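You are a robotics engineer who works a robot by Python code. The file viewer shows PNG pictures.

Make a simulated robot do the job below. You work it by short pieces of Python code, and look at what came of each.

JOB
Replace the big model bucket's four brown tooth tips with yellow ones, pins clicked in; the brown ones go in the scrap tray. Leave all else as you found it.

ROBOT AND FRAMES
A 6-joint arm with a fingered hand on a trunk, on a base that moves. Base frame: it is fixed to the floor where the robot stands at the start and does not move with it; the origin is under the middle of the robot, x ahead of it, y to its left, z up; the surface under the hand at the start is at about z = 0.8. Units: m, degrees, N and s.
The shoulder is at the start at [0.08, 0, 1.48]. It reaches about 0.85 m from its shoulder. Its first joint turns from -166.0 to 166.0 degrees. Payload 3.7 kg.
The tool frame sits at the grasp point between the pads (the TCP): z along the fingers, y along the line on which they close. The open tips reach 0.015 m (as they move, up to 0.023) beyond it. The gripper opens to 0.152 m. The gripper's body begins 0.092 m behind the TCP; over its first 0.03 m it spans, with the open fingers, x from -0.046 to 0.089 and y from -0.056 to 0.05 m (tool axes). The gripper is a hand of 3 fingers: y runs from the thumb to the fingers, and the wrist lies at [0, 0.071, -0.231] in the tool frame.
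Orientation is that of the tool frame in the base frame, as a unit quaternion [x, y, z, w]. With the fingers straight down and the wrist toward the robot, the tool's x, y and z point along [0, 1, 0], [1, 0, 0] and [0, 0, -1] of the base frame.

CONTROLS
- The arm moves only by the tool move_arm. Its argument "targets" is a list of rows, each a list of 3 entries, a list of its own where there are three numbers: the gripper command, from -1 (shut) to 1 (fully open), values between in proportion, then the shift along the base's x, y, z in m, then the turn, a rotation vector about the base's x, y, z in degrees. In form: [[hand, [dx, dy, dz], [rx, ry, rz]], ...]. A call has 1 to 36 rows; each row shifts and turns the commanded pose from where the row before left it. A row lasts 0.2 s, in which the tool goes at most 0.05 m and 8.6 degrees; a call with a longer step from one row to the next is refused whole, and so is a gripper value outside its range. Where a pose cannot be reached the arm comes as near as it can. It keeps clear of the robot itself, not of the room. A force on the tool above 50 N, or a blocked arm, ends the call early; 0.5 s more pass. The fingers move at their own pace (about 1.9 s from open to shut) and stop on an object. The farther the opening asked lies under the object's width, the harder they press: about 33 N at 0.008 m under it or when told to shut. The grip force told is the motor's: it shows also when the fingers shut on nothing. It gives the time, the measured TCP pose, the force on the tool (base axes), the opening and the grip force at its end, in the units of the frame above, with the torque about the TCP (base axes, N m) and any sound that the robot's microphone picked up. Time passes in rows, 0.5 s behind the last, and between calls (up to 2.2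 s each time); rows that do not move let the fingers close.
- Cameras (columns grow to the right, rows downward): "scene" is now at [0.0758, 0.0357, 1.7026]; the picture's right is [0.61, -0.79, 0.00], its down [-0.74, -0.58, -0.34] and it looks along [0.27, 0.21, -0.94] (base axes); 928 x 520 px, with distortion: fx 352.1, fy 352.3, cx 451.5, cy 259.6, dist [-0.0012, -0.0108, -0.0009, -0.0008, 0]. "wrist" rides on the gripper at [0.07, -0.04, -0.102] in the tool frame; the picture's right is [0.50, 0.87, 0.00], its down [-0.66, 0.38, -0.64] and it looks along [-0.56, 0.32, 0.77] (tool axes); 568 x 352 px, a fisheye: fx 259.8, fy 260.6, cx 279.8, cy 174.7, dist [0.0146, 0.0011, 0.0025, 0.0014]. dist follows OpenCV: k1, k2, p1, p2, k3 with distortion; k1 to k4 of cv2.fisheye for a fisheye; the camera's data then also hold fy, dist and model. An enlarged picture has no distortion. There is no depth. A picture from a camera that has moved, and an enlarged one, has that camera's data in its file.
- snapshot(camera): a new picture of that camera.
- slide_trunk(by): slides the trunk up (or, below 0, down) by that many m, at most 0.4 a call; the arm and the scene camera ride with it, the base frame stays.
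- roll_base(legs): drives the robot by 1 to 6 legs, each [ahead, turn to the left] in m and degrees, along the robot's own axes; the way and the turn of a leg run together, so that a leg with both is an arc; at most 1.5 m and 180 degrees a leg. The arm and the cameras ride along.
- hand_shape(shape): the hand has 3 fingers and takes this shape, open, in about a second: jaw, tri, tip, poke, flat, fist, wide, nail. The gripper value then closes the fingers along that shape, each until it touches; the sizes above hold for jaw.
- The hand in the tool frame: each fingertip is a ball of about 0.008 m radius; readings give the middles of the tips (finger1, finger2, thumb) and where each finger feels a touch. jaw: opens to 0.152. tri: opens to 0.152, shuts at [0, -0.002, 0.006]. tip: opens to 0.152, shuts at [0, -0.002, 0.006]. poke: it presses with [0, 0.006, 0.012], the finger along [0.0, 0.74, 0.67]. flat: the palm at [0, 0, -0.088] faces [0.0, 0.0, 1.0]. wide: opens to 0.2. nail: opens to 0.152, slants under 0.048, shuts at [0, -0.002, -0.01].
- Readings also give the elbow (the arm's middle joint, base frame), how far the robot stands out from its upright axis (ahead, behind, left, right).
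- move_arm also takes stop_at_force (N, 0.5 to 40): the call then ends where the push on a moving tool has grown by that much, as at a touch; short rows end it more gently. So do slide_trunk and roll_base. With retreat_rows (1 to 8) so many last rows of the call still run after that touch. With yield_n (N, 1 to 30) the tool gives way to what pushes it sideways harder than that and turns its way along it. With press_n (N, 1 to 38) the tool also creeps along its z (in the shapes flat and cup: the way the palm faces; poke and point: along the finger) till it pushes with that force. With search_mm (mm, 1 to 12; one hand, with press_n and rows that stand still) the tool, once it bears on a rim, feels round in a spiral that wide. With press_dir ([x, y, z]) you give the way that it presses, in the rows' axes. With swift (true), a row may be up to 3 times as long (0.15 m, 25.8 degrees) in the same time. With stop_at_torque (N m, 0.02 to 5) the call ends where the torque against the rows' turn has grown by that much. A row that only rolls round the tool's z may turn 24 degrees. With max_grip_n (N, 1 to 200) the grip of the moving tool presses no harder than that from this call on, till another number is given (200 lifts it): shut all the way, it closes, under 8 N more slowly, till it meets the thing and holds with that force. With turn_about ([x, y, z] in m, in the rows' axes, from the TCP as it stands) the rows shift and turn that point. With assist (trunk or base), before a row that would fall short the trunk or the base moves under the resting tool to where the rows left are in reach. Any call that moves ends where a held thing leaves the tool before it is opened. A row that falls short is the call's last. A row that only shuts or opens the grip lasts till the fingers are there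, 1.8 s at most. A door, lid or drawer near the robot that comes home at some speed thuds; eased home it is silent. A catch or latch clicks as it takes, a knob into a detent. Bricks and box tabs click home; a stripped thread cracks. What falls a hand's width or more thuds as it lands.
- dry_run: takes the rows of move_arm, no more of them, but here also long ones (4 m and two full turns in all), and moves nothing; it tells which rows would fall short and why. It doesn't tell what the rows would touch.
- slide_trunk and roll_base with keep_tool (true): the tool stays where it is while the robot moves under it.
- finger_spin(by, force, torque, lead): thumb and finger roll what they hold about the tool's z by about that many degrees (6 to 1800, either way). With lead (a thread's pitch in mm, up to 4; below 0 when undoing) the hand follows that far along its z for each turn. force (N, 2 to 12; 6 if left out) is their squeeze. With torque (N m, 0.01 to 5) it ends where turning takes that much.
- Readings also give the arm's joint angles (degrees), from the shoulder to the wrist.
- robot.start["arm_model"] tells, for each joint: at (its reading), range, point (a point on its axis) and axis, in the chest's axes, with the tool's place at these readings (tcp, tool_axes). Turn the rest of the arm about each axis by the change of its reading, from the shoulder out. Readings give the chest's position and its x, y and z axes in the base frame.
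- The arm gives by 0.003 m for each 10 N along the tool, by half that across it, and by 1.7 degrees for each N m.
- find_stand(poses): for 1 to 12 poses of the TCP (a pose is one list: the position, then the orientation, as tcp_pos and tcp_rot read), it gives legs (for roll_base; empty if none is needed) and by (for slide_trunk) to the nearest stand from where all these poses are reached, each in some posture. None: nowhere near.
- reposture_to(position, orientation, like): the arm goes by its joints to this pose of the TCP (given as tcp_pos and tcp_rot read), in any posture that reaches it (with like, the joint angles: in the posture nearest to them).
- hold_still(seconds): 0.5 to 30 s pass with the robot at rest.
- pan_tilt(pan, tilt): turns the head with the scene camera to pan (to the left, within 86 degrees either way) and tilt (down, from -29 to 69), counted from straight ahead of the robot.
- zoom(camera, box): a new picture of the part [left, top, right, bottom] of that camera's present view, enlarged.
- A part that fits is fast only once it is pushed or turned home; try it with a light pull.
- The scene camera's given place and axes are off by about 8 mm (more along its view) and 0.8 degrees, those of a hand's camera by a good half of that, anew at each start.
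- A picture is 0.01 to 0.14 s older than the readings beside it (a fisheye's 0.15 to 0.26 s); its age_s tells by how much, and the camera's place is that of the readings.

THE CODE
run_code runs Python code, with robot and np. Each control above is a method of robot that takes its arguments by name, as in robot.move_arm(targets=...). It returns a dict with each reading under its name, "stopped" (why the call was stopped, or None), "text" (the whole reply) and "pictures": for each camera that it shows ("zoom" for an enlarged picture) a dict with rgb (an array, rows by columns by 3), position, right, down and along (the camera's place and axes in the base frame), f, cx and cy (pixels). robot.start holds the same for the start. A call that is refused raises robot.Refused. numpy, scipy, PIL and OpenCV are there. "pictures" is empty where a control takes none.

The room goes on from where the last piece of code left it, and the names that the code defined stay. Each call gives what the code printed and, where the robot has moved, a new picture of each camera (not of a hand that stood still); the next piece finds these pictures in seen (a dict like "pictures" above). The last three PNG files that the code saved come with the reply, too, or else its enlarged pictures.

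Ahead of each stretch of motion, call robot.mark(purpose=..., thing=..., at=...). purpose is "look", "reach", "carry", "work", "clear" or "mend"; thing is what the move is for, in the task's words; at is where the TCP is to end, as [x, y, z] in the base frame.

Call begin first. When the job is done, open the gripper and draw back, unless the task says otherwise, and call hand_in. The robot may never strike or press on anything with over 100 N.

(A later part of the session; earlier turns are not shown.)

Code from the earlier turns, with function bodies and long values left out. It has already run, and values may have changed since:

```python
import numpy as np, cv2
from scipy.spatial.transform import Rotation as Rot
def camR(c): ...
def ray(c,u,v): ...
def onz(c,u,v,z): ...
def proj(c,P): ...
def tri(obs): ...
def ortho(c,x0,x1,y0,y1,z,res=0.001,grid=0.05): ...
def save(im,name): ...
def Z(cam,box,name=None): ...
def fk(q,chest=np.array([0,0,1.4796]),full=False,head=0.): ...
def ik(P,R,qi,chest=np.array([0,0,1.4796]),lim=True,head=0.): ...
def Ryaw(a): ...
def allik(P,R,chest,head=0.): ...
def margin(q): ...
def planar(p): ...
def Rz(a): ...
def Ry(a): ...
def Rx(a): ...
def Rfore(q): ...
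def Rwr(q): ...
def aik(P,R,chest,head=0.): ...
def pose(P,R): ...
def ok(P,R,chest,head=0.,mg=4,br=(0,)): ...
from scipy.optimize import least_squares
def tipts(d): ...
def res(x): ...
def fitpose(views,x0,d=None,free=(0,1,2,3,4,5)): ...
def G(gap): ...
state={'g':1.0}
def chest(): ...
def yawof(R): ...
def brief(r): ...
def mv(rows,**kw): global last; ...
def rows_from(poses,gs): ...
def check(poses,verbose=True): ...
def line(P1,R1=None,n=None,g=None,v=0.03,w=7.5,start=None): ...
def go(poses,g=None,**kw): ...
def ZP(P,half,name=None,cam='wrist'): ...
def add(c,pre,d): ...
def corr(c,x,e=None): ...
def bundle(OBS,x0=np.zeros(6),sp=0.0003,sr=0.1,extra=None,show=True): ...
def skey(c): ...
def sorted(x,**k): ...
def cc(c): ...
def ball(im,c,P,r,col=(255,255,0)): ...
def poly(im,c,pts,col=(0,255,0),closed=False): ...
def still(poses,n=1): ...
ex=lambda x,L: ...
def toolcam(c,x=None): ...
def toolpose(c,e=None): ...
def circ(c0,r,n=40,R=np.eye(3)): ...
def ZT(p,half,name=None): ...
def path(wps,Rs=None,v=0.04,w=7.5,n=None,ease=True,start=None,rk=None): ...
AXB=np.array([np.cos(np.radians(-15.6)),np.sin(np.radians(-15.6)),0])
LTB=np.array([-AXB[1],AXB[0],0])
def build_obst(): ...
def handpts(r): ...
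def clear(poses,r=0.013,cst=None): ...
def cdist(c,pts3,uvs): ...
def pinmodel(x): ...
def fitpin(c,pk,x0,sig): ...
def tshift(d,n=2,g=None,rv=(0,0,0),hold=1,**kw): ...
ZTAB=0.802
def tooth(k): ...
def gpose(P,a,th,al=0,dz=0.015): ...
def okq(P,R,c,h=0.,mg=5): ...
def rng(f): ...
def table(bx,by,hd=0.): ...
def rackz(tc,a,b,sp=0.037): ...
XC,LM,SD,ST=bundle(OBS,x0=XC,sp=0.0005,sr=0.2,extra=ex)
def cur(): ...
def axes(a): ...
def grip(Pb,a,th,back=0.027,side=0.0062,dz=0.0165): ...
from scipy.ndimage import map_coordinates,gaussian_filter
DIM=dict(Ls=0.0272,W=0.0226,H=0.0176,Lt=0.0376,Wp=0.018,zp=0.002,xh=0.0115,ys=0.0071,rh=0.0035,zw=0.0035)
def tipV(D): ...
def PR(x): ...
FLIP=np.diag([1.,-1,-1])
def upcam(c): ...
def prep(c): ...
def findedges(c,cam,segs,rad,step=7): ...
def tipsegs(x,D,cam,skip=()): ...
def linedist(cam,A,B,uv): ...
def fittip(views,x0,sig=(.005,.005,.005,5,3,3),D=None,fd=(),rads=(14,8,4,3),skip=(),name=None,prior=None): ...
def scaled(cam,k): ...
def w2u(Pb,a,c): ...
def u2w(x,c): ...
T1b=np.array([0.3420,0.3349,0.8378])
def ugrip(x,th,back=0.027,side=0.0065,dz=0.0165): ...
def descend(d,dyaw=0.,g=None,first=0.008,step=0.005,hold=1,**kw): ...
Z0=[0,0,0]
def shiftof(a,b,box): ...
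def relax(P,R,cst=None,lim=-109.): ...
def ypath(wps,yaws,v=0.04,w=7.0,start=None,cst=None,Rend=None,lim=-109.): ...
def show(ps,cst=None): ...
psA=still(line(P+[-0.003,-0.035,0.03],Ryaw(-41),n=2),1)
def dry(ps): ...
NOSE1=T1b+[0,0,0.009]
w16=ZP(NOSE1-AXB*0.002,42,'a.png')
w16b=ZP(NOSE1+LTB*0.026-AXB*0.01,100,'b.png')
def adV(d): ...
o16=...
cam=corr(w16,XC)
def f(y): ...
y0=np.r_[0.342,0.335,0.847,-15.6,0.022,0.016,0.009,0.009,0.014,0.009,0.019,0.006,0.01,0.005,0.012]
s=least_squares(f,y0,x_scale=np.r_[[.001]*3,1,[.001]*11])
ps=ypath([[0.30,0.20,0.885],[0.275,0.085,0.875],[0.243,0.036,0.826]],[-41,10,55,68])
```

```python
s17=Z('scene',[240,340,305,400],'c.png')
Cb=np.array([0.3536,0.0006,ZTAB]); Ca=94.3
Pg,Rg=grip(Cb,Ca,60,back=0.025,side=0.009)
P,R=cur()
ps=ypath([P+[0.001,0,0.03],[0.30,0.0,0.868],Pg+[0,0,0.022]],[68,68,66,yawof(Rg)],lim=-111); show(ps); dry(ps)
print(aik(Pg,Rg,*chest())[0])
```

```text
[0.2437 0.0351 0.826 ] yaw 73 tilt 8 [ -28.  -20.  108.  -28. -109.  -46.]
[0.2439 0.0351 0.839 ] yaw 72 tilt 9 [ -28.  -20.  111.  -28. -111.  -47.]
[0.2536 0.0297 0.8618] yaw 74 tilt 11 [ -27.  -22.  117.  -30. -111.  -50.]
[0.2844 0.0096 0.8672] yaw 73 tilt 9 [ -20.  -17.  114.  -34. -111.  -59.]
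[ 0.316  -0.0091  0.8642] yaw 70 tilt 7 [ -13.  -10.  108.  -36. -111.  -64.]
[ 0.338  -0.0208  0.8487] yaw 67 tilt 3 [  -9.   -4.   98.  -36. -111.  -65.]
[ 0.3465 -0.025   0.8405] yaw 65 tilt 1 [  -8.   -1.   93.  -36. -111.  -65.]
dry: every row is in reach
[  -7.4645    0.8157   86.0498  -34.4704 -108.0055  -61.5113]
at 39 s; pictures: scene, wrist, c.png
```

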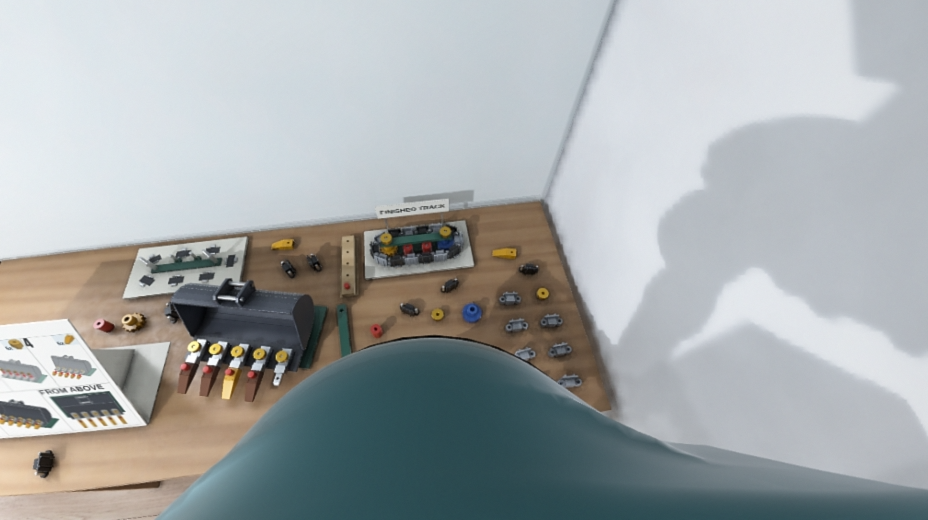

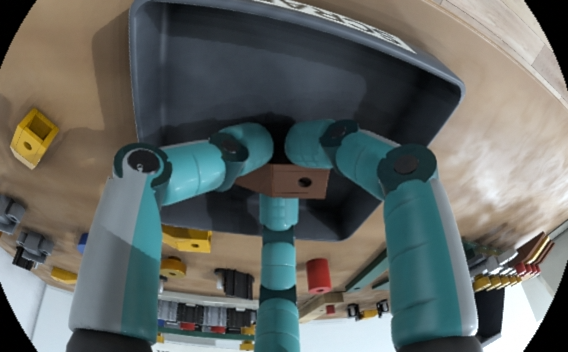

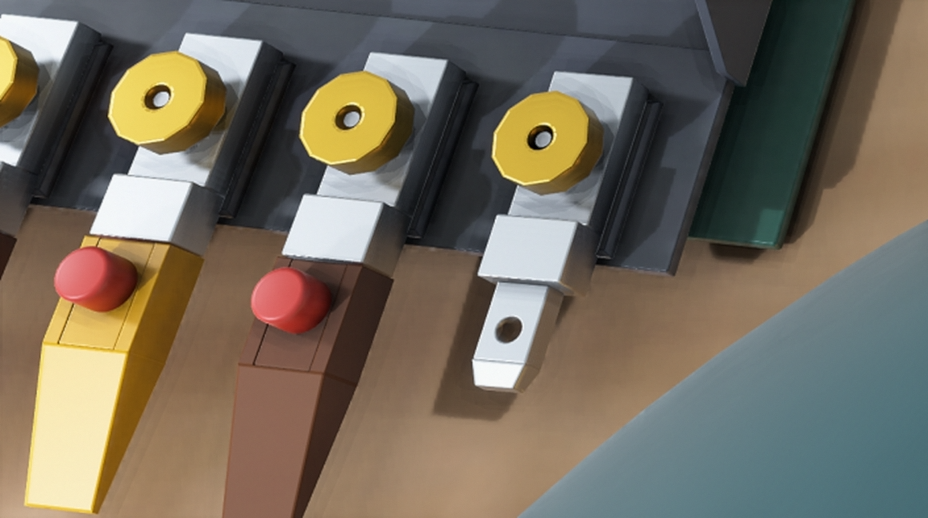

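```python
ps=ypath([P+[0.001,0,0.03],[0.30,0.0,0.868],Pg+[0,0,0.022]],[68,68,66,yawof(Rg)],lim=-112.5)
robot.mark(purpose='clear',thing='first brown tooth tip, left in the scrap tray',at=list(P+[0,0,0.03]))
mv([[G(0.048),Z0,Z0]])
robot.mark(purpose='reach',thing='yellow tooth tip next to the tray',at=list(Pg))
go(still(ps,1),[G(0.048)]*3+[G(0.052)]*20)
w18=ZP(Cb+axes(Ca)[0]*-0.028+[0,0,0.01],80)
x,_=fittip([(w18,upcam(w18))],w2u(Cb,Ca,w18),sig=(.004,.004,.002,3,0.5,0.5),name='a.png'); print(u2w(x,w18),ugrip(x,60,0.025,0.009))
```

```text
t 40.2 P [0.2454, 0.0352, 0.8249] yaw 72.76 z [ 0.122  0.072 -0.99 ] F [0.8, -0.6, -0.8] T [0.01, -0.01, 0.02] gap 0.0494 ff 0.1 stop: None
   tips [[0.0275, 0.0158, 0.0064], [-0.0304, 0.0169, 0.0063], [-0.0003, -0.0319, 0.0065]] q [-28.5, -19.4, 0.0, 107.1, -27.7, -108.4, -46.1] chest [0.0004, -0.0, 1.439]
   > mean force: [-0.11, 0.01, -0.33]
   > joints allow a turn about the tool's z of: [20.0, -20.0]
t 41.9 P [0.3478, -0.0252, 0.8389] yaw 64.57 z [ 0.002 -0.    -1.   ] F [0.2, -0.3, -0.1] T [-0.03, 0.02, 0.01] gap 0.0523 ff 0.1 stop: None
   tips [[0.0293, 0.0165, 0.0062], [-0.0304, 0.0169, 0.0063], [-0.0002, -0.034, 0.0069]] q [-7.5, 0.5, 0.0, 90.7, -35.5, -111.5, -64.3] chest [0.0006, 0.0002, 1.439]
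   > joints allow a turn about the tool's z of: [0.0, -100.0]
tip mm [  7.76 -26.18 -39.58] yaw,pitch,roll [-54.87   0.25  -0.05] sd [0.41 0.26 0.63] [0.39 0.42 0.42] n 100 rms 0.93 {}
[ 0.3526  0.0018  0.801  99.5293  0.3503 -0.1197] (array([0.0007, 0.0006, 0.0231]), np.float64(5.125694422913455))
at 42 s; pictures: scene, wrist, a.png
```

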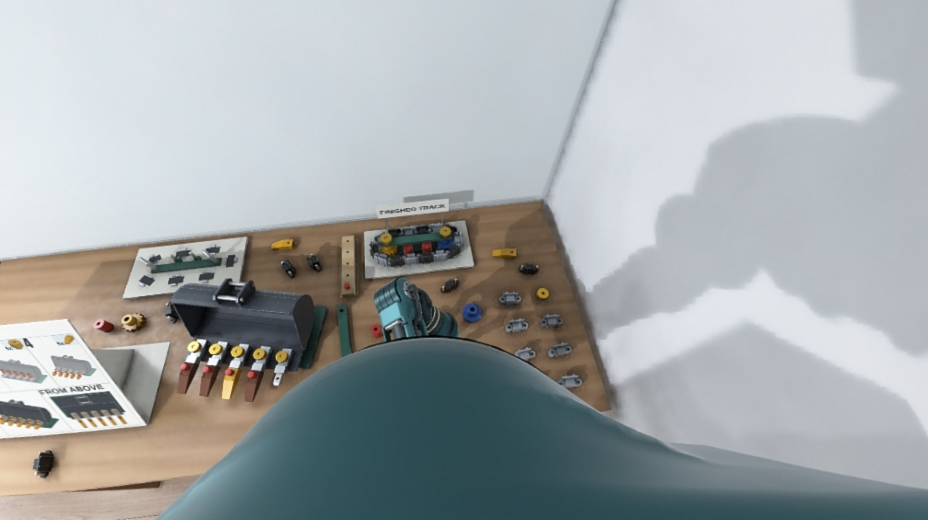

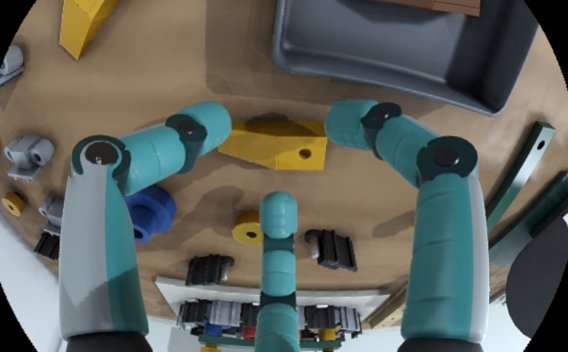

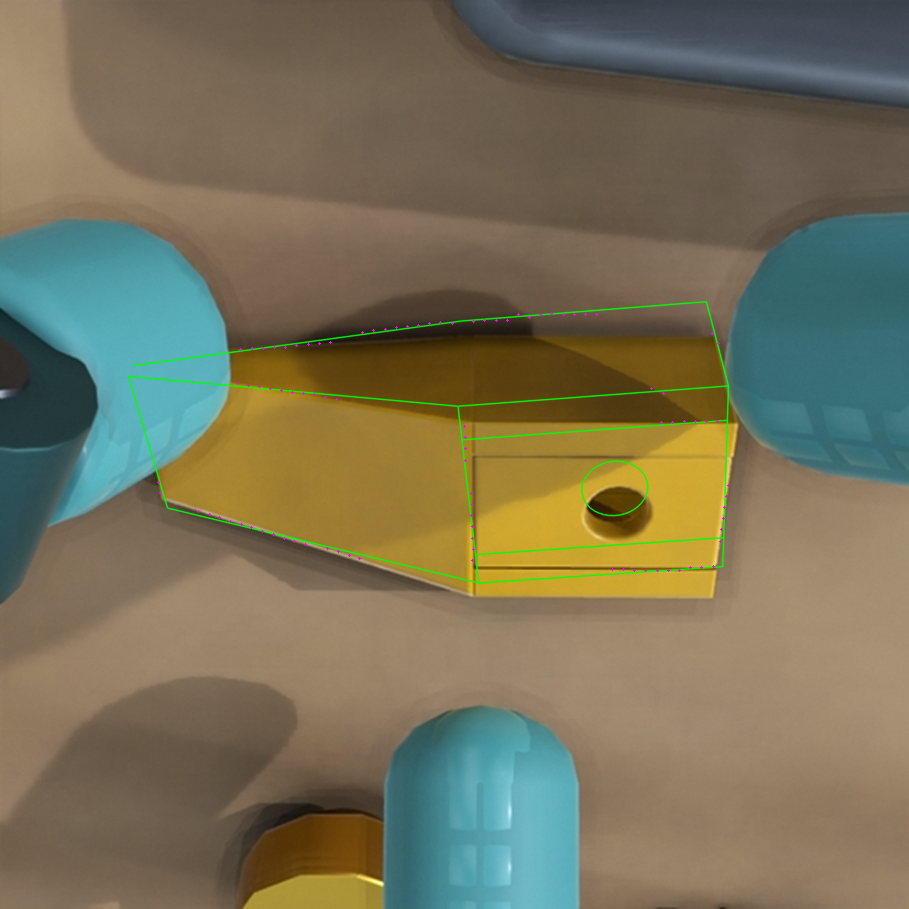

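```python
def coarse(c,cam,x0,rx=0.006,ra=4,skip=()):
    prep(c); lab=np.dstack([gaussian_filter(c['lab'][...,k],1.2) for k in range(3)])
    gy,gx=np.gradient(lab,axis=(0,1)); best=(-1,None); Hh,Ww=c['mask'].shape
    segs=[s for s in tipsegs(x0,DIM,cam,skip) if s[3]=='edge']; R0=PR(x0); pts=[]; nr=[]
    for k,A,B,kind in segs:
        a,b=proj(cam,[A,B]); t=(b-a)/np.linalg.norm(b-a); n=max(2,int(np.linalg.norm(A-B)/0.002))
        for u in np.linspace(0.05,0.95,n): pts.append(R0.T@(A+(B-A)*u-x0[:3])); nr.append([-t[1],t[0]])
    pts=np.array(pts); nr=np.array(nr); mid=np.array([-0.028,0,0])
    for da in np.arange(-ra,ra+0.1,1.0):
        x=np.array(x0,float); x[3]+=da; x[:3]+=R0@mid-PR(x)@mid; Q=pts@PR(x).T+x[:3]
        for dx in np.arange(-rx,rx+1e-6,0.0005):
            for dy in np.arange(-rx,rx+1e-6,0.0005):
                uv=np.round(proj(cam,Q+[dx,dy,0])).astype(int); okk=(uv[:,0]>=0)&(uv[:,0]<Ww)&(uv[:,1]>=0)&(uv[:,1]<Hh)
                u=uv[okk]; m=~c['mask'][u[:,1],u[:,0]]; u=u[m]; n=nr[okk][m]
                sc=np.minimum(np.linalg.norm(gx[u[:,1],u[:,0]]*n[:,:1]+gy[u[:,1],u[:,0]]*n[:,1:],axis=1),3.0).sum()
                if sc>best[0]: best=(sc,x+[dx,dy,0,0,0,0])
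    return best[1]
def seetip(c,x0,sig,rx=0.006,ra=4,name='a.png',skip=(),more=()):
    cam=upcam(c); x1=coarse(c,cam,np.array(x0,float),rx,ra,skip)
    pr=np.array(x1); pr[2]=x0[2]; pr[4:]=x0[4:]
    return fittip([(c,cam)]+[(m,upcam(m)) for m in more],x1,sig=sig,rads=(7,5,3,3),name=name,skip=skip,prior=pr)[0]
x=seetip(w18,w2u(Cb,Ca,w18),(.004,.004,.002,3,0.4,0.4)); print(u2w(x,w18),ugrip(x,60,0.025,0.009))
```

```text
tip mm [  4.26 -28.69 -39.5 ] yaw,pitch,roll [-59.93   0.2    0.09] sd [0.23 0.14 0.33] [0.25 0.31 0.22] n 213 rms 0.38 {}
[ 0.3569  0.0025  0.8011 94.4696  0.2925  0.0131] (array([-0.0005,  0.0025,  0.023 ]), np.float64(0.06595837219788336))
at 42 s; pictures: a.png
```

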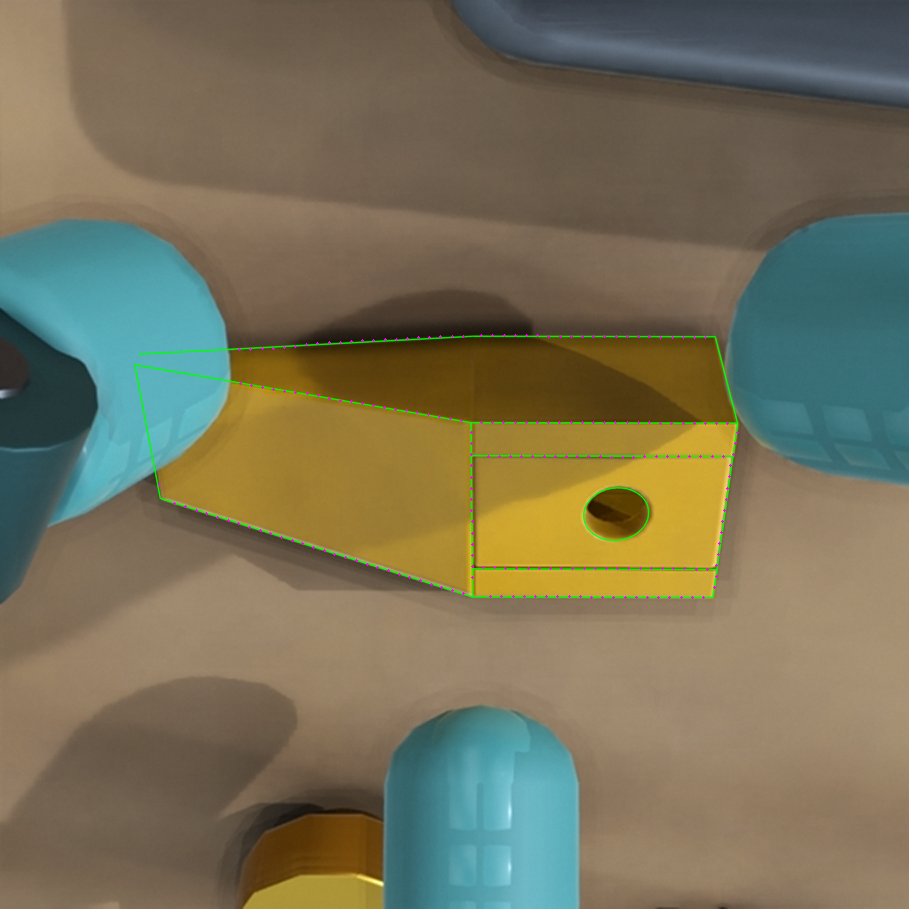

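```python
d,dy=ugrip(x,60,0.025,0.009,0.0168)
descend(d,dy,first=0.004,hold=0,stop_at_force=3)
w19=ZT([0.002,0.002,0.008],70)
x=seetip(w19,np.r_[x[:3]-FLIP@d,x[3:]],(.003,.003,.001,3,0.5,0.5),rx=0.002,ra=1,name='b.png')
r=mv([[-1,Z0,Z0]]*5,max_grip_n=18)
w20=ZT([0.0,0.0,0.008],60,'c.png')
xg=seetip(w20,x,(.004,.004,.0015,4,3,3),rx=0.005,ra=4)
```

```text
t 43.3 P [0.3504, -0.0234, 0.8158] yaw 64.57 z [ 0.003 -0.003 -1.   ] F [0.3, -0.1, 0.0] T [0.03, -0.02, -0.01] gap 0.0523 ff 0.1 stop: None
   tips [[0.0293, 0.0165, 0.0062], [-0.0304, 0.0169, 0.0063], [-0.0002, -0.034, 0.0069]] q [-7.9, 1.5, 0.0, 84.7, -34.4, -107.4, -60.8] chest [0.0004, -0.0, 1.439]
   > joints allow a turn about the tool's z of: [20.0, -100.0]
tip mm [  6.65 -26.19 -16.38] yaw,pitch,roll [-60.07   0.25   0.12] sd [0.16 0.1  0.19] [0.22 0.25 0.18] n 280 rms 0.49 {}
t 45.6 P [0.35, -0.0234, 0.816] yaw 64.57 z [ 0.003 -0.003 -1.   ] F [-0.2, 0.1, 0.7] T [0.03, -0.03, 0.02] gap 0.0282 ff 18.1 stop: None
   tips [[0.0126, 0.0073, 0.0034], [-0.0238, 0.0129, 0.0059], [-0.0004, -0.014, 0.003]] q [-7.9, 1.4, 0.0, 84.8, -34.3, -107.4, -60.8] chest [0.0003, -0.0, 1.439]
   > mean force: [-0.02, 0.01, 0.08]
   > touch: [[0.0072, 0.0099, 0.0084], [-0.0177, 0.0116, 0.0062], [-0.0051, -0.0124, 0.0035]]
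   > joints allow a turn about the tool's z of: [20.0, -100.0]
tip mm [  3.44 -28.39 -15.46] yaw,pitch,roll [-64.16   1.76   3.81] sd [0.24 0.15 0.24] [0.36 0.34 0.22] n 185 rms 0.58 {}
at 46 s; pictures: scene, wrist, b.png, c.png, a.png
```

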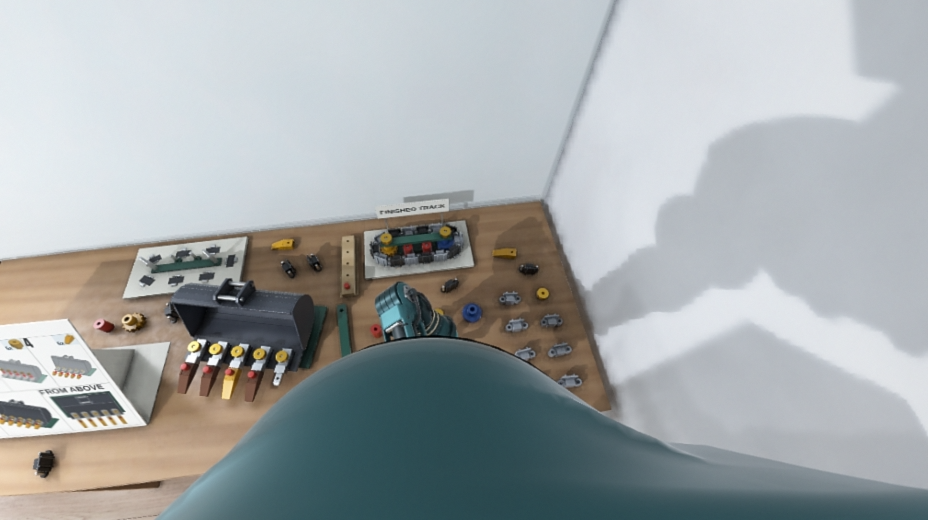

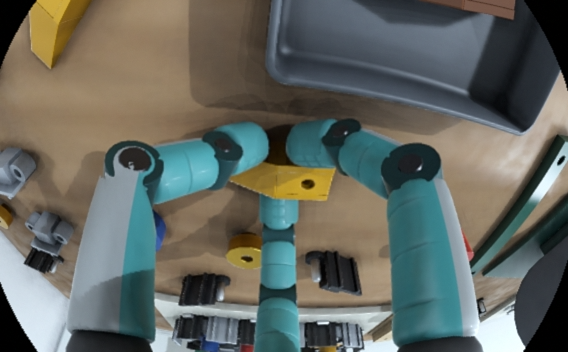

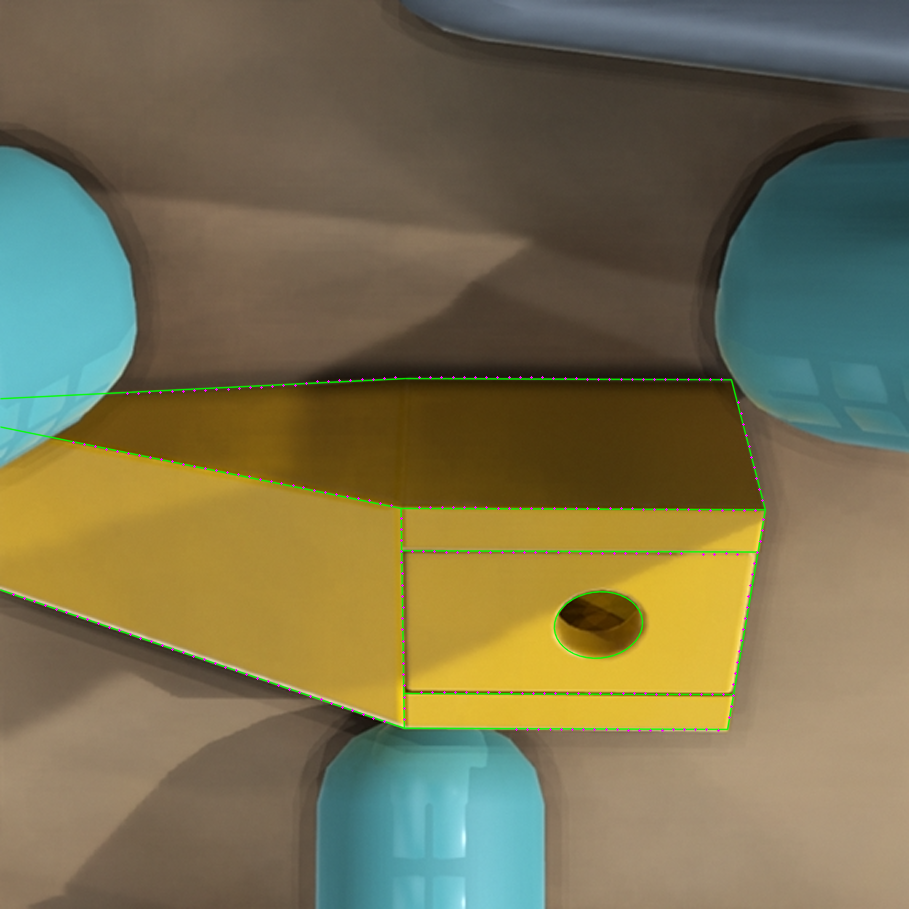

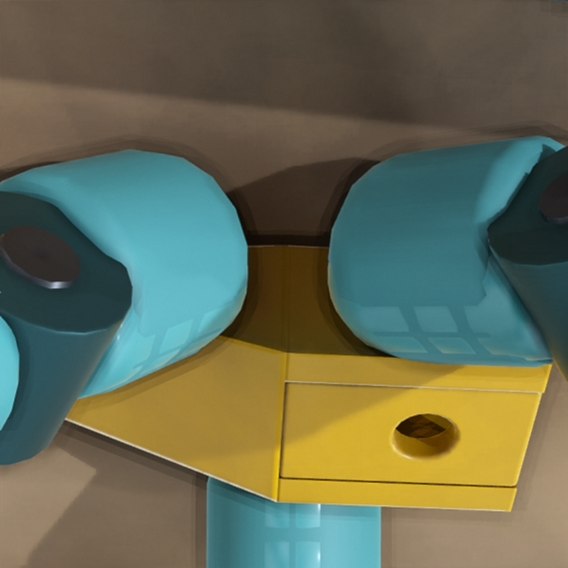

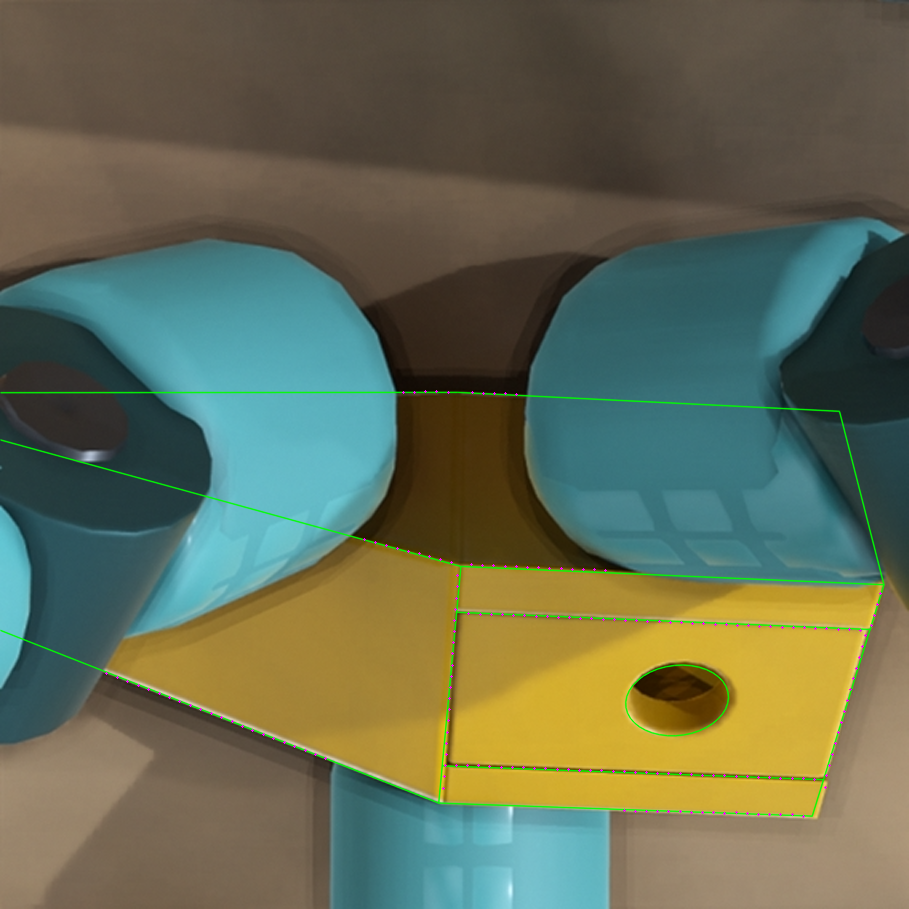

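```python
ADIM=dict(Wb=0.022,Lb=0.0157,zt=0.0095,zb=0.005,wn=0.0138,hn=0.0096,Ln=0.0199,Lc=0.006,we=0.010,he=0.0055,xh=0.0118)
AK=list(ADIM)
def aV(D): return adV([D[k] for k in AK])
AFN=dict(top=((0,0,1),'FL'),fr=((-1,0,0),'FL'),L=((0,1,0),'FL'),R=((0,-1,0),'FR'),rear=((1,0,0),'RL'),nt=((0,0,1),'nrL'),nL=((0,1,0),'nrL'),nR=((0,-1,0),'nrR'),ct=((-0.32,0,0.95),'ncL'),cL=((-0.3,0.95,0),'ncL'),cR=((-0.3,-0.95,0),'ncR'),end=((-1,0,0),'eL'))
AED=[('FL','FR','top','fr'),('RL','RR','top','top'),('ncL','ncR','nt','ct'),('eL','eR','ct','end'),('ebL','ebR','end','end'),('nrL','nrR','fr','fr')]
for n in 'LR': AED+=[('F'+n,'R'+n,'top',n),('nr'+n,'nc'+n,'nt','n'+n),('nrb'+n,'ncb'+n,'n'+n,'n'+n),('nc'+n,'e'+n,'ct','c'+n),('ncb'+n,'eb'+n,'c'+n,'c'+n),('e'+n,'eb'+n,'end','c'+n)]
def adsegs(x,D,cam,skip=()):
    V=aV(D); R=PR(x); o=R.T@(np.array(cam['position'])-x[:3]); vis={}
    for f,(n,v) in AFN.items(): d=o-V[v]; vis[f]=np.dot(n,d)/np.linalg.norm(d)>0.03
    return [((a,b),R@V[a]+x[:3],R@V[b]+x[:3],'edge') for a,b,f,g in AED if (vis[f] or vis[g]) and (a,b) not in skip]
class usemodel:
    def __enter__(s):
        g=globals(); s.o=(g['tipV'],g['tipsegs'],g['DIM']); g['tipV'],g['tipsegs'],g['DIM']=aV,adsegs,ADIM; ADIM.setdefault('rh',0.0033)
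    def __exit__(s,*a):
        g=globals(); g['tipV'],g['tipsegs'],g['DIM']=s.o
with usemodel():
    xa,D=fittip([(w16,corr(w16,XC)),(w16b,corr(w16b,XC))],np.r_[0.3429,0.3338,0.8459,-14.5,0,0],sig=(.003,.003,.0005,3,0.7,0.7),fd=('Wb','Lb','zt','wn','hn','Ln','Lc','we','he'),rads=(9,6,4,3),name='a.png')
x2,_=fittip([(w16b,corr(w16b,XC))],np.r_[0.3557,0.3857,0.8377,-15.4,-0.5,0],sig=(.002,.002,.001,2,1,1),name='b.png',skip=[('trL','trR')])
d=x2[:3]-xa[:3]; print(d@AXB,d@LTB,d[2])
```

```text
tip mm [342.51 333.92 845.93] yaw,pitch,roll [-14.29   1.16  -0.5 ] sd [0.18 0.23 0.49] [0.2  0.41 0.39] n 412 rms 0.45 {'Wb': np.float64(22.07), 'Lb': np.float64(16.26), 'zt': np.float64(9.44), 'wn': np.float64(13.95), 'hn': np.float64(9.72), 'Ln': np.float64(19.75), 'Lc': np.float64(6.27), 'we': np.float64(10.29), 'he': np.float64(5.9)}
tip mm [356.04 385.76 837.15] yaw,pitch,roll [-15.25  -1.28  -0.03] sd [0.23 0.24 0.47] [0.19 0.67 0.65] n 145 rms 0.33 {}
-0.0009102528808895997 0.05356843935437428 -0.008782325499709365
at 46 s; pictures: a.png, b.png
```

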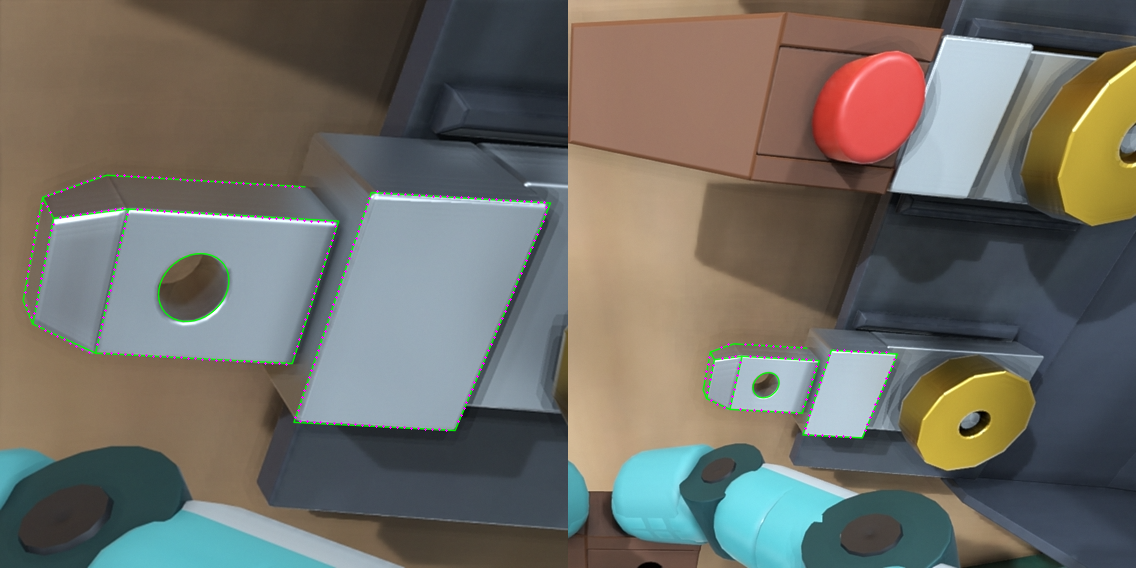

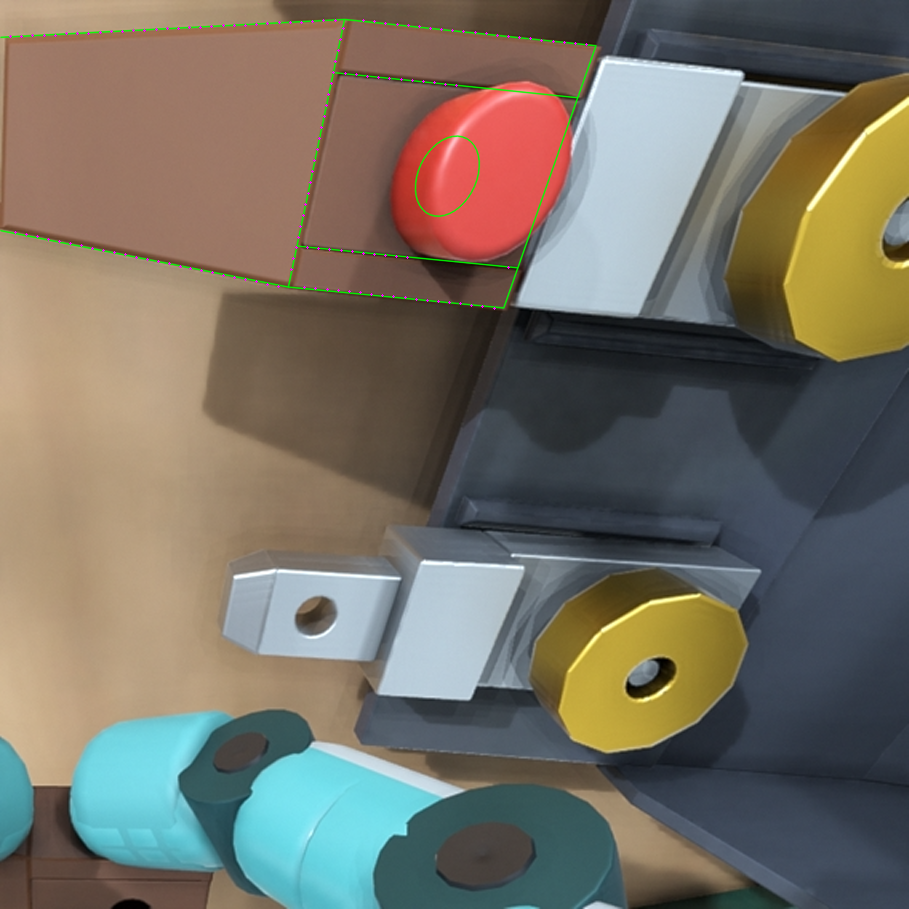

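```python
ADIM.update({k:float(D[k]) for k in AK}); ADIM['rh']=0.0033
def handfor(Pw,Rw,xin):
    U=Rw@PR(xin).T; return np.array(Pw)-U@xin[:3],U@FLIP
N1=xa.copy(); u1,l1=axes(-14.6)
Pp,Rp=handfor(N1[:3]-[0,0,0.009]-u1*0.036,Rz(-14.6),xg); print(Pp,yawof(Rp),Rp[:,2])
Pl=Pp+[-0.001,-0.032,0.026]
P,R=cur()
ps=ypath([P+[-0.001,0.003,0.03],[0.325,0.10,0.885],[0.30,0.22,0.888],Pl],[64,64,45,-8,yawof(Rp)],Rend=Rp,lim=-110); show(ps); clear(ps,0.02)
if dry(ps):
    robot.mark(purpose='carry',thing='yellow tooth tip, to the first nose',at=list(Pp))
    go(still(ps,1))
    w21=ZT([0.0,0.0,0.008],60); w21n=ZP(N1[:3]-u1*0.004,45); w21b=ZP(N1[:3]+LTB*0.026-AXB*0.015,105)
    xg=seetip(w21,xg,(.004,.004,.0015,4,3,3),rx=0.002,ra=2,name='a.png')
    def w2u6(xw,c):
        P,R=toolpose(c); U=R@FLIP
        return np.r_[U.T@(xw[:3]-P),Rot.from_matrix(U.T@PR(xw)).as_euler('ZYX',degrees=True)]
    with usemodel(): xn=seetip(w21n,w2u6(np.r_[N1[:4],0,0],w21n),(.003,.003,.001,2,0.7,0.7),rx=0.003,ra=1,name='b.png')
    print(u2w(xn,w21n))
```

```text
[0.2836 0.3598 0.8509] -40.30356653953358 [ 0.0129 -0.072  -0.9973]
[ 0.3489 -0.0227  0.8177] yaw 64 tilt 0 [  -8.    1.   86.  -34. -108.  -61.]
[ 0.3486 -0.0222  0.831 ] yaw 65 tilt 1 [  -8.   -0.   90.  -35. -109.  -63.]
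[ 0.3467 -0.0149  0.8544] yaw 68 tilt 6 [ -10.   -4.  100.  -35. -110.  -64.]
[0.3407 0.0161 0.8693] yaw 68 tilt 14 [ -16.   -9.  108.  -33. -110.  -56.]
[0.3342 0.0512 0.8782] yaw 66 tilt 20 [ -22.  -12.  113.  -28. -110.  -45.]
[0.3287 0.081  0.8832] yaw 62 tilt 25 [ -27.  -14.  115.  -22. -111.  -33.]
[0.3245 0.1023 0.8851] yaw 56 tilt 28 [ -29.  -15.  116.  -16. -110.  -24.]
[0.3214 0.1174 0.8857] yaw 48 tilt 30 [ -30.  -15.  116.  -11. -110.  -15.]
[0.3188 0.1301 0.8861] yaw 39 tilt 31 [ -31.  -15.  116.   -5. -110.   -7.]
[0.3164 0.1412 0.8866] yaw 30 tilt 32 [ -31.  -14.  116.    0. -110.    0.]
[0.3142 0.1511 0.8869] yaw 22 tilt 32 [ -31.  -14.  116.    5. -110.    8.]
[0.3122 0.1604 0.8872] yaw 13 tilt 31 [ -31.  -13.  115.   11. -110.   16.]
[0.3101 0.1697 0.8875] yaw 5 tilt 29 [ -31.  -12.  114.   16. -110.   23.]
[0.308  0.1794 0.8877] yaw -2 tilt 27 [ -31.  -10.  113.   21. -110.   31.]
[0.3058 0.1903 0.8879] yaw -9 tilt 24 [ -31.   -8.  111.   25. -110.   40.]
[0.3031 0.2035 0.888 ] yaw -15 tilt 21 [ -32.   -6.  109.   30. -110.   49.]
[0.2999 0.2206 0.888 ] yaw -20 tilt 16 [ -34.   -2.  105.   34. -110.   58.]
[0.2961 0.2422 0.8871] yaw -24 tilt 10 [ -38.    3.  100.   36. -110.   68.]
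[0.2921 0.2662 0.8849] yaw -26 tilt 3 [ -42.    9.   91.   38. -110.   77.]
[0.2875 0.2957 0.8812] yaw -32 tilt 3 [ -46.   14.   83.   38. -105.   86.]
[0.2841 0.3179 0.8782] yaw -38 tilt 4 [-49.  15.  81.  37. -99.  92.]
[0.2826 0.3278 0.8769] yaw -40 tilt 4 [-50.  16.  79.  37. -96.  95.]
clearance (np.float64(0.0546), 20, 5, array([0.321, 0.335, 0.906]), array([0.374, 0.326, 0.866]))
dry: every row is in reach
t 50.5 P [0.2827, 0.3302, 0.8747] yaw -40.34 z [ 0.017 -0.069 -0.997] F [-0.2, 0.5, -0.2] T [-0.01, 0.0, -0.01] gap 0.0276 ff 17.9 stop: None
   tips [[0.0126, 0.0073, 0.0034], [-0.022, 0.013, 0.0058], [0.0004, -0.0151, 0.0029]] q [-49.7, 16.0, 0.0, 79.0, 36.9, -95.8, 94.7] chest [0.0004, 0.0001, 1.439]
   > touch: [[0.0063, 0.011, 0.005], [-0.0179, 0.0112, 0.0058], [-0.0049, -0.0124, 0.0029]]
   > joints allow a turn about the tool's z of: [70.0, -40.0]
tip mm [  3.24 -29.37 -15.97] yaw,pitch,roll [-63.35   0.28   0.64] sd [0.25 0.14 0.25] [0.35 0.34 0.23] n 193 rms 0.59 {}
tip mm [ 45.17 -41.02 -31.1 ] yaw,pitch,roll [-63.47   2.68   3.2 ] sd [0.04 0.12 0.17] [0.15 0.27 0.22] n 286 rms 0.59 {}
[  0.3428   0.3348   0.8443 -14.1044   0.8728  -0.4082]
at 51 s; pictures: scene, wrist, a.png, b.png
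```

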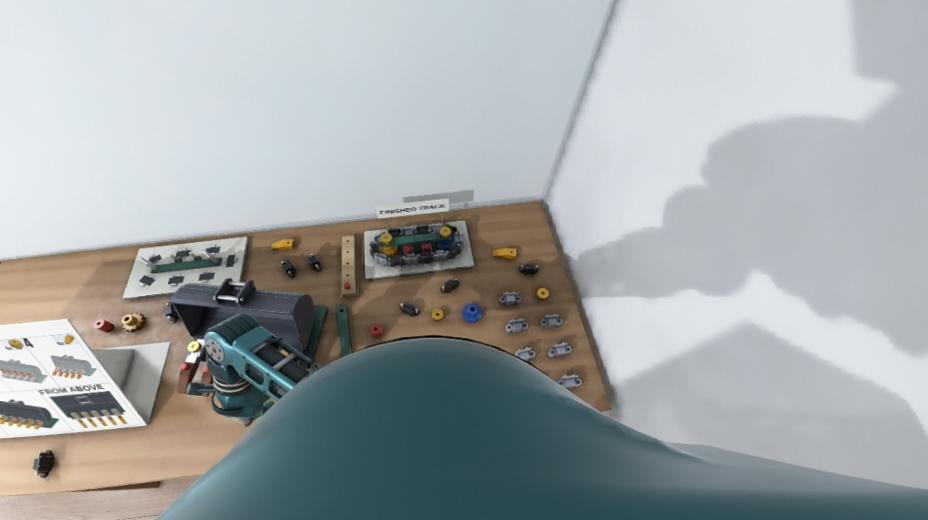

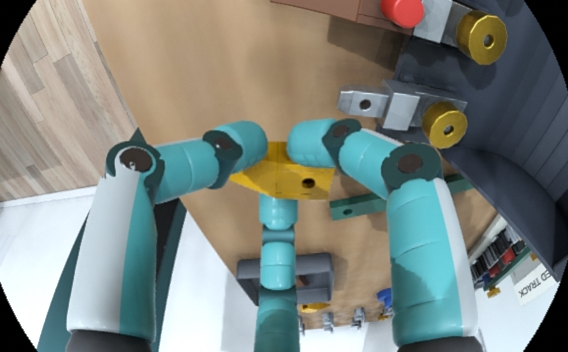

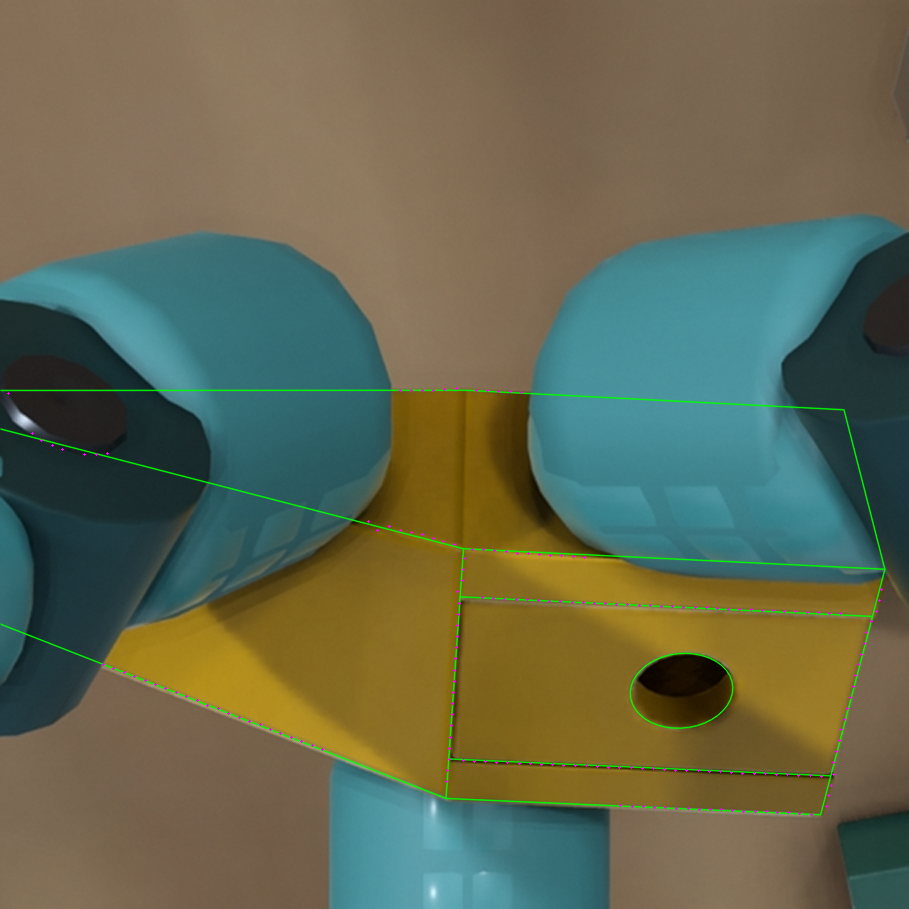

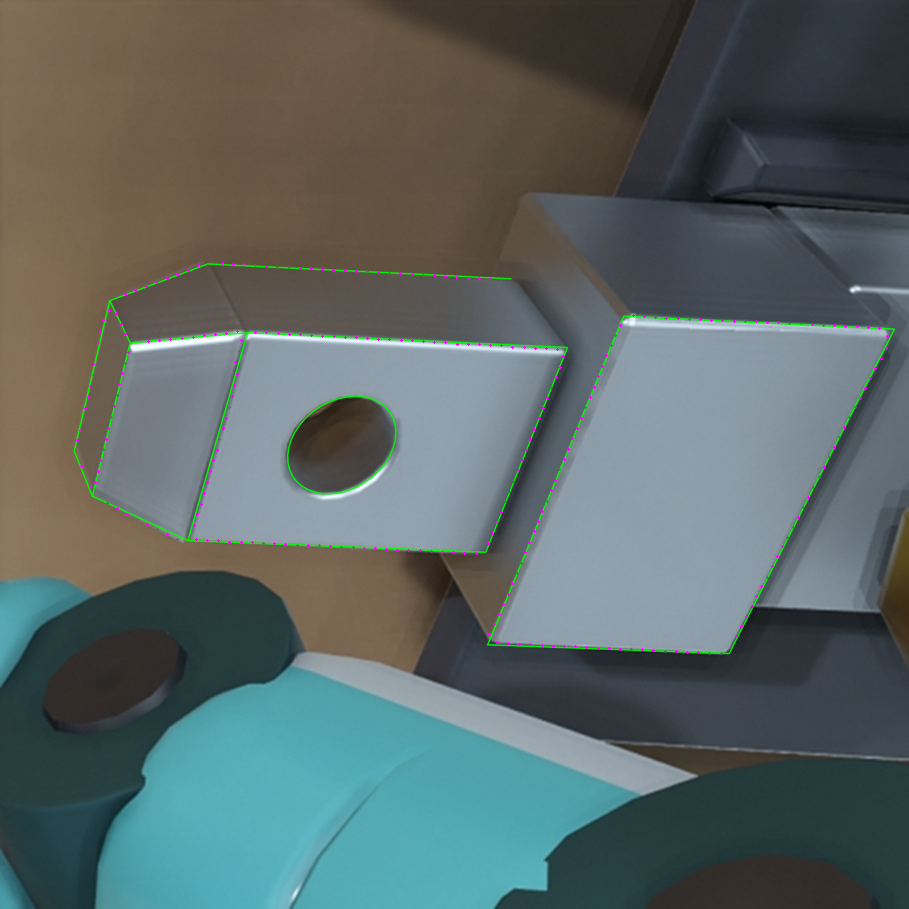

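```python
def T4(x): M=np.eye(4); M[:3,:3]=PR(x); M[:3,3]=x[:3]; return M
def X6(M): return np.r_[M[:3,3],Rot.from_matrix(M[:3,:3]).as_euler('ZYX',degrees=True)]
def level(x,c,k=1.0):
    """same pose, with pitch and roll pulled to the world's level"""
    xw=u2w(x,c); xw[4:]*=(1-k); return w2u6(xw,c)
def handmove(xin,xtarget,c):
    """world shift and turn of the hand that take the held thing from xin to xtarget (both in the up frame)"""
    M=T4(xtarget)@np.linalg.inv(T4(xin)); P,R=toolpose(c); U=R@FLIP
    return U@M[:3,3],U@Rot.from_matrix(M[:3,:3]).as_rotvec(degrees=True)
def slot(xn,out): return X6(T4(xn)@T4(np.array([-out,0,-0.00905,0,0,0])))
x2,_=fittip([(w21b,upcam(w21b))],w2u6(np.r_[0.356,0.3862,0.8365,-15.3,-0.8,0],w21b),sig=(.002,.002,.001,2,1,1),name='b.png',skip=[('trL','trR')]); print(u2w(x2,w21b))
xnl=level(xn,w21n,0.8)
REL=np.linalg.inv(T4(level(x2,w21b)))@T4(xnl); print('nose in T2 frame',X6(REL))
dP,dR=handmove(xg,slot(xnl,0.033),w21); print(dP,dR)
P,R=cur(); Rn=Rot.from_rotvec(dR,degrees=True).as_matrix()@R
ps=path([P+dP*[0.6,0.75,0.45],P+dP],Rn,v=0.015); check(ps)
go(still(ps,2))
w22=ZT([0.0,0.0,0.008],60); w22d=ZT([0.035,-0.01,0.01],110); w22n=ZT([0.012,0.035,0.008],40,'c.png')
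xg=seetip(w22,xg,(.004,.004,.0015,4,3,3),rx=0.001,ra=1,name='a.png')
x2,_=fittip([(w22d,upcam(w22d))],w2u6(np.r_[0.356,0.3862,0.8365,-15.3,-0.8,0],w22d),sig=(.002,.002,.001,2,1,1),name='b.png',skip=[('trL','trR')]); print(u2w(x2,w22d))
xn2=X6(T4(level(x2,w22d))@REL); print('tip in nose frame',X6(np.linalg.inv(T4(xn2))@T4(xg)))
print('by arm pose',X6(np.linalg.inv(T4(w2u6(u2w(xnl,w21n),w22)))@T4(xg)))
```

```text
tip mm [ 93.73 -17.57 -35.95] yaw,pitch,roll [-64.91  -0.54   3.27] sd [0.22 0.15 0.45] [0.18 0.45 0.63] n 163 rms 0.50 {}
[  0.3567   0.3865   0.8361 -15.3377  -2.4283  -0.2931]
nose in T2 frame [ 0.0003 -0.0535  0.0082  1.2332  0.1746 -0.0816]
[ 0.0046  0.0305 -0.0238] [ 3.2133  0.9356 -0.2458]
q min [-51.  16.  67.  37. -96.  90.] max [-50.  20.  79.  40. -87.  95.] max step [0. 1. 4. 1. 2. 2.] margin 19.3
t 52.4 P [0.2872, 0.3593, 0.8518] yaw -40.56 z [ 0.   -0.02 -1.  ] F [-0.5, -0.2, -0.8] T [0.02, 0.01, -0.01] gap 0.0276 ff 18.0 stop: None
   tips [[0.0126, 0.0073, 0.0034], [-0.022, 0.013, 0.0058], [0.0004, -0.0151, 0.0029]] q [-50.4, 20.4, 0.0, 66.7, 39.4, -87.8, 89.3] chest [0.0005, 0.0002, 1.439]
   > mean force: [0.08, 0.01, -0.11]
   > touch: [[0.0068, 0.01, 0.0053], [-0.0183, 0.0107, 0.006], [-0.005, -0.012, 0.003]]
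   > joints allow a turn about the tool's z of: [70.0, -270.0]
tip mm [  3.24 -29.39 -16.  ] yaw,pitch,roll [-63.33   0.33   0.6 ] sd [0.22 0.14 0.22] [0.32 0.31 0.22] n 188 rms 0.51 {}
tip mm [ 65.76 -34.95 -15.15] yaw,pitch,roll [-64.88  -0.51   0.77] sd [0.16 0.18 0.47] [0.17 0.6  0.23] n 182 rms 0.39 {}
[  0.3564   0.3877   0.8372 -15.4367  -0.745   -0.1598]
tip in nose frame [-0.0319 -0.     -0.0084  0.3041 -0.0569 -0.2508]
by arm pose [-0.0325  0.0012 -0.0073  0.2051 -0.0568 -0.2505]
at 52 s; pictures: scene, wrist, c.png, a.png, b.png
```

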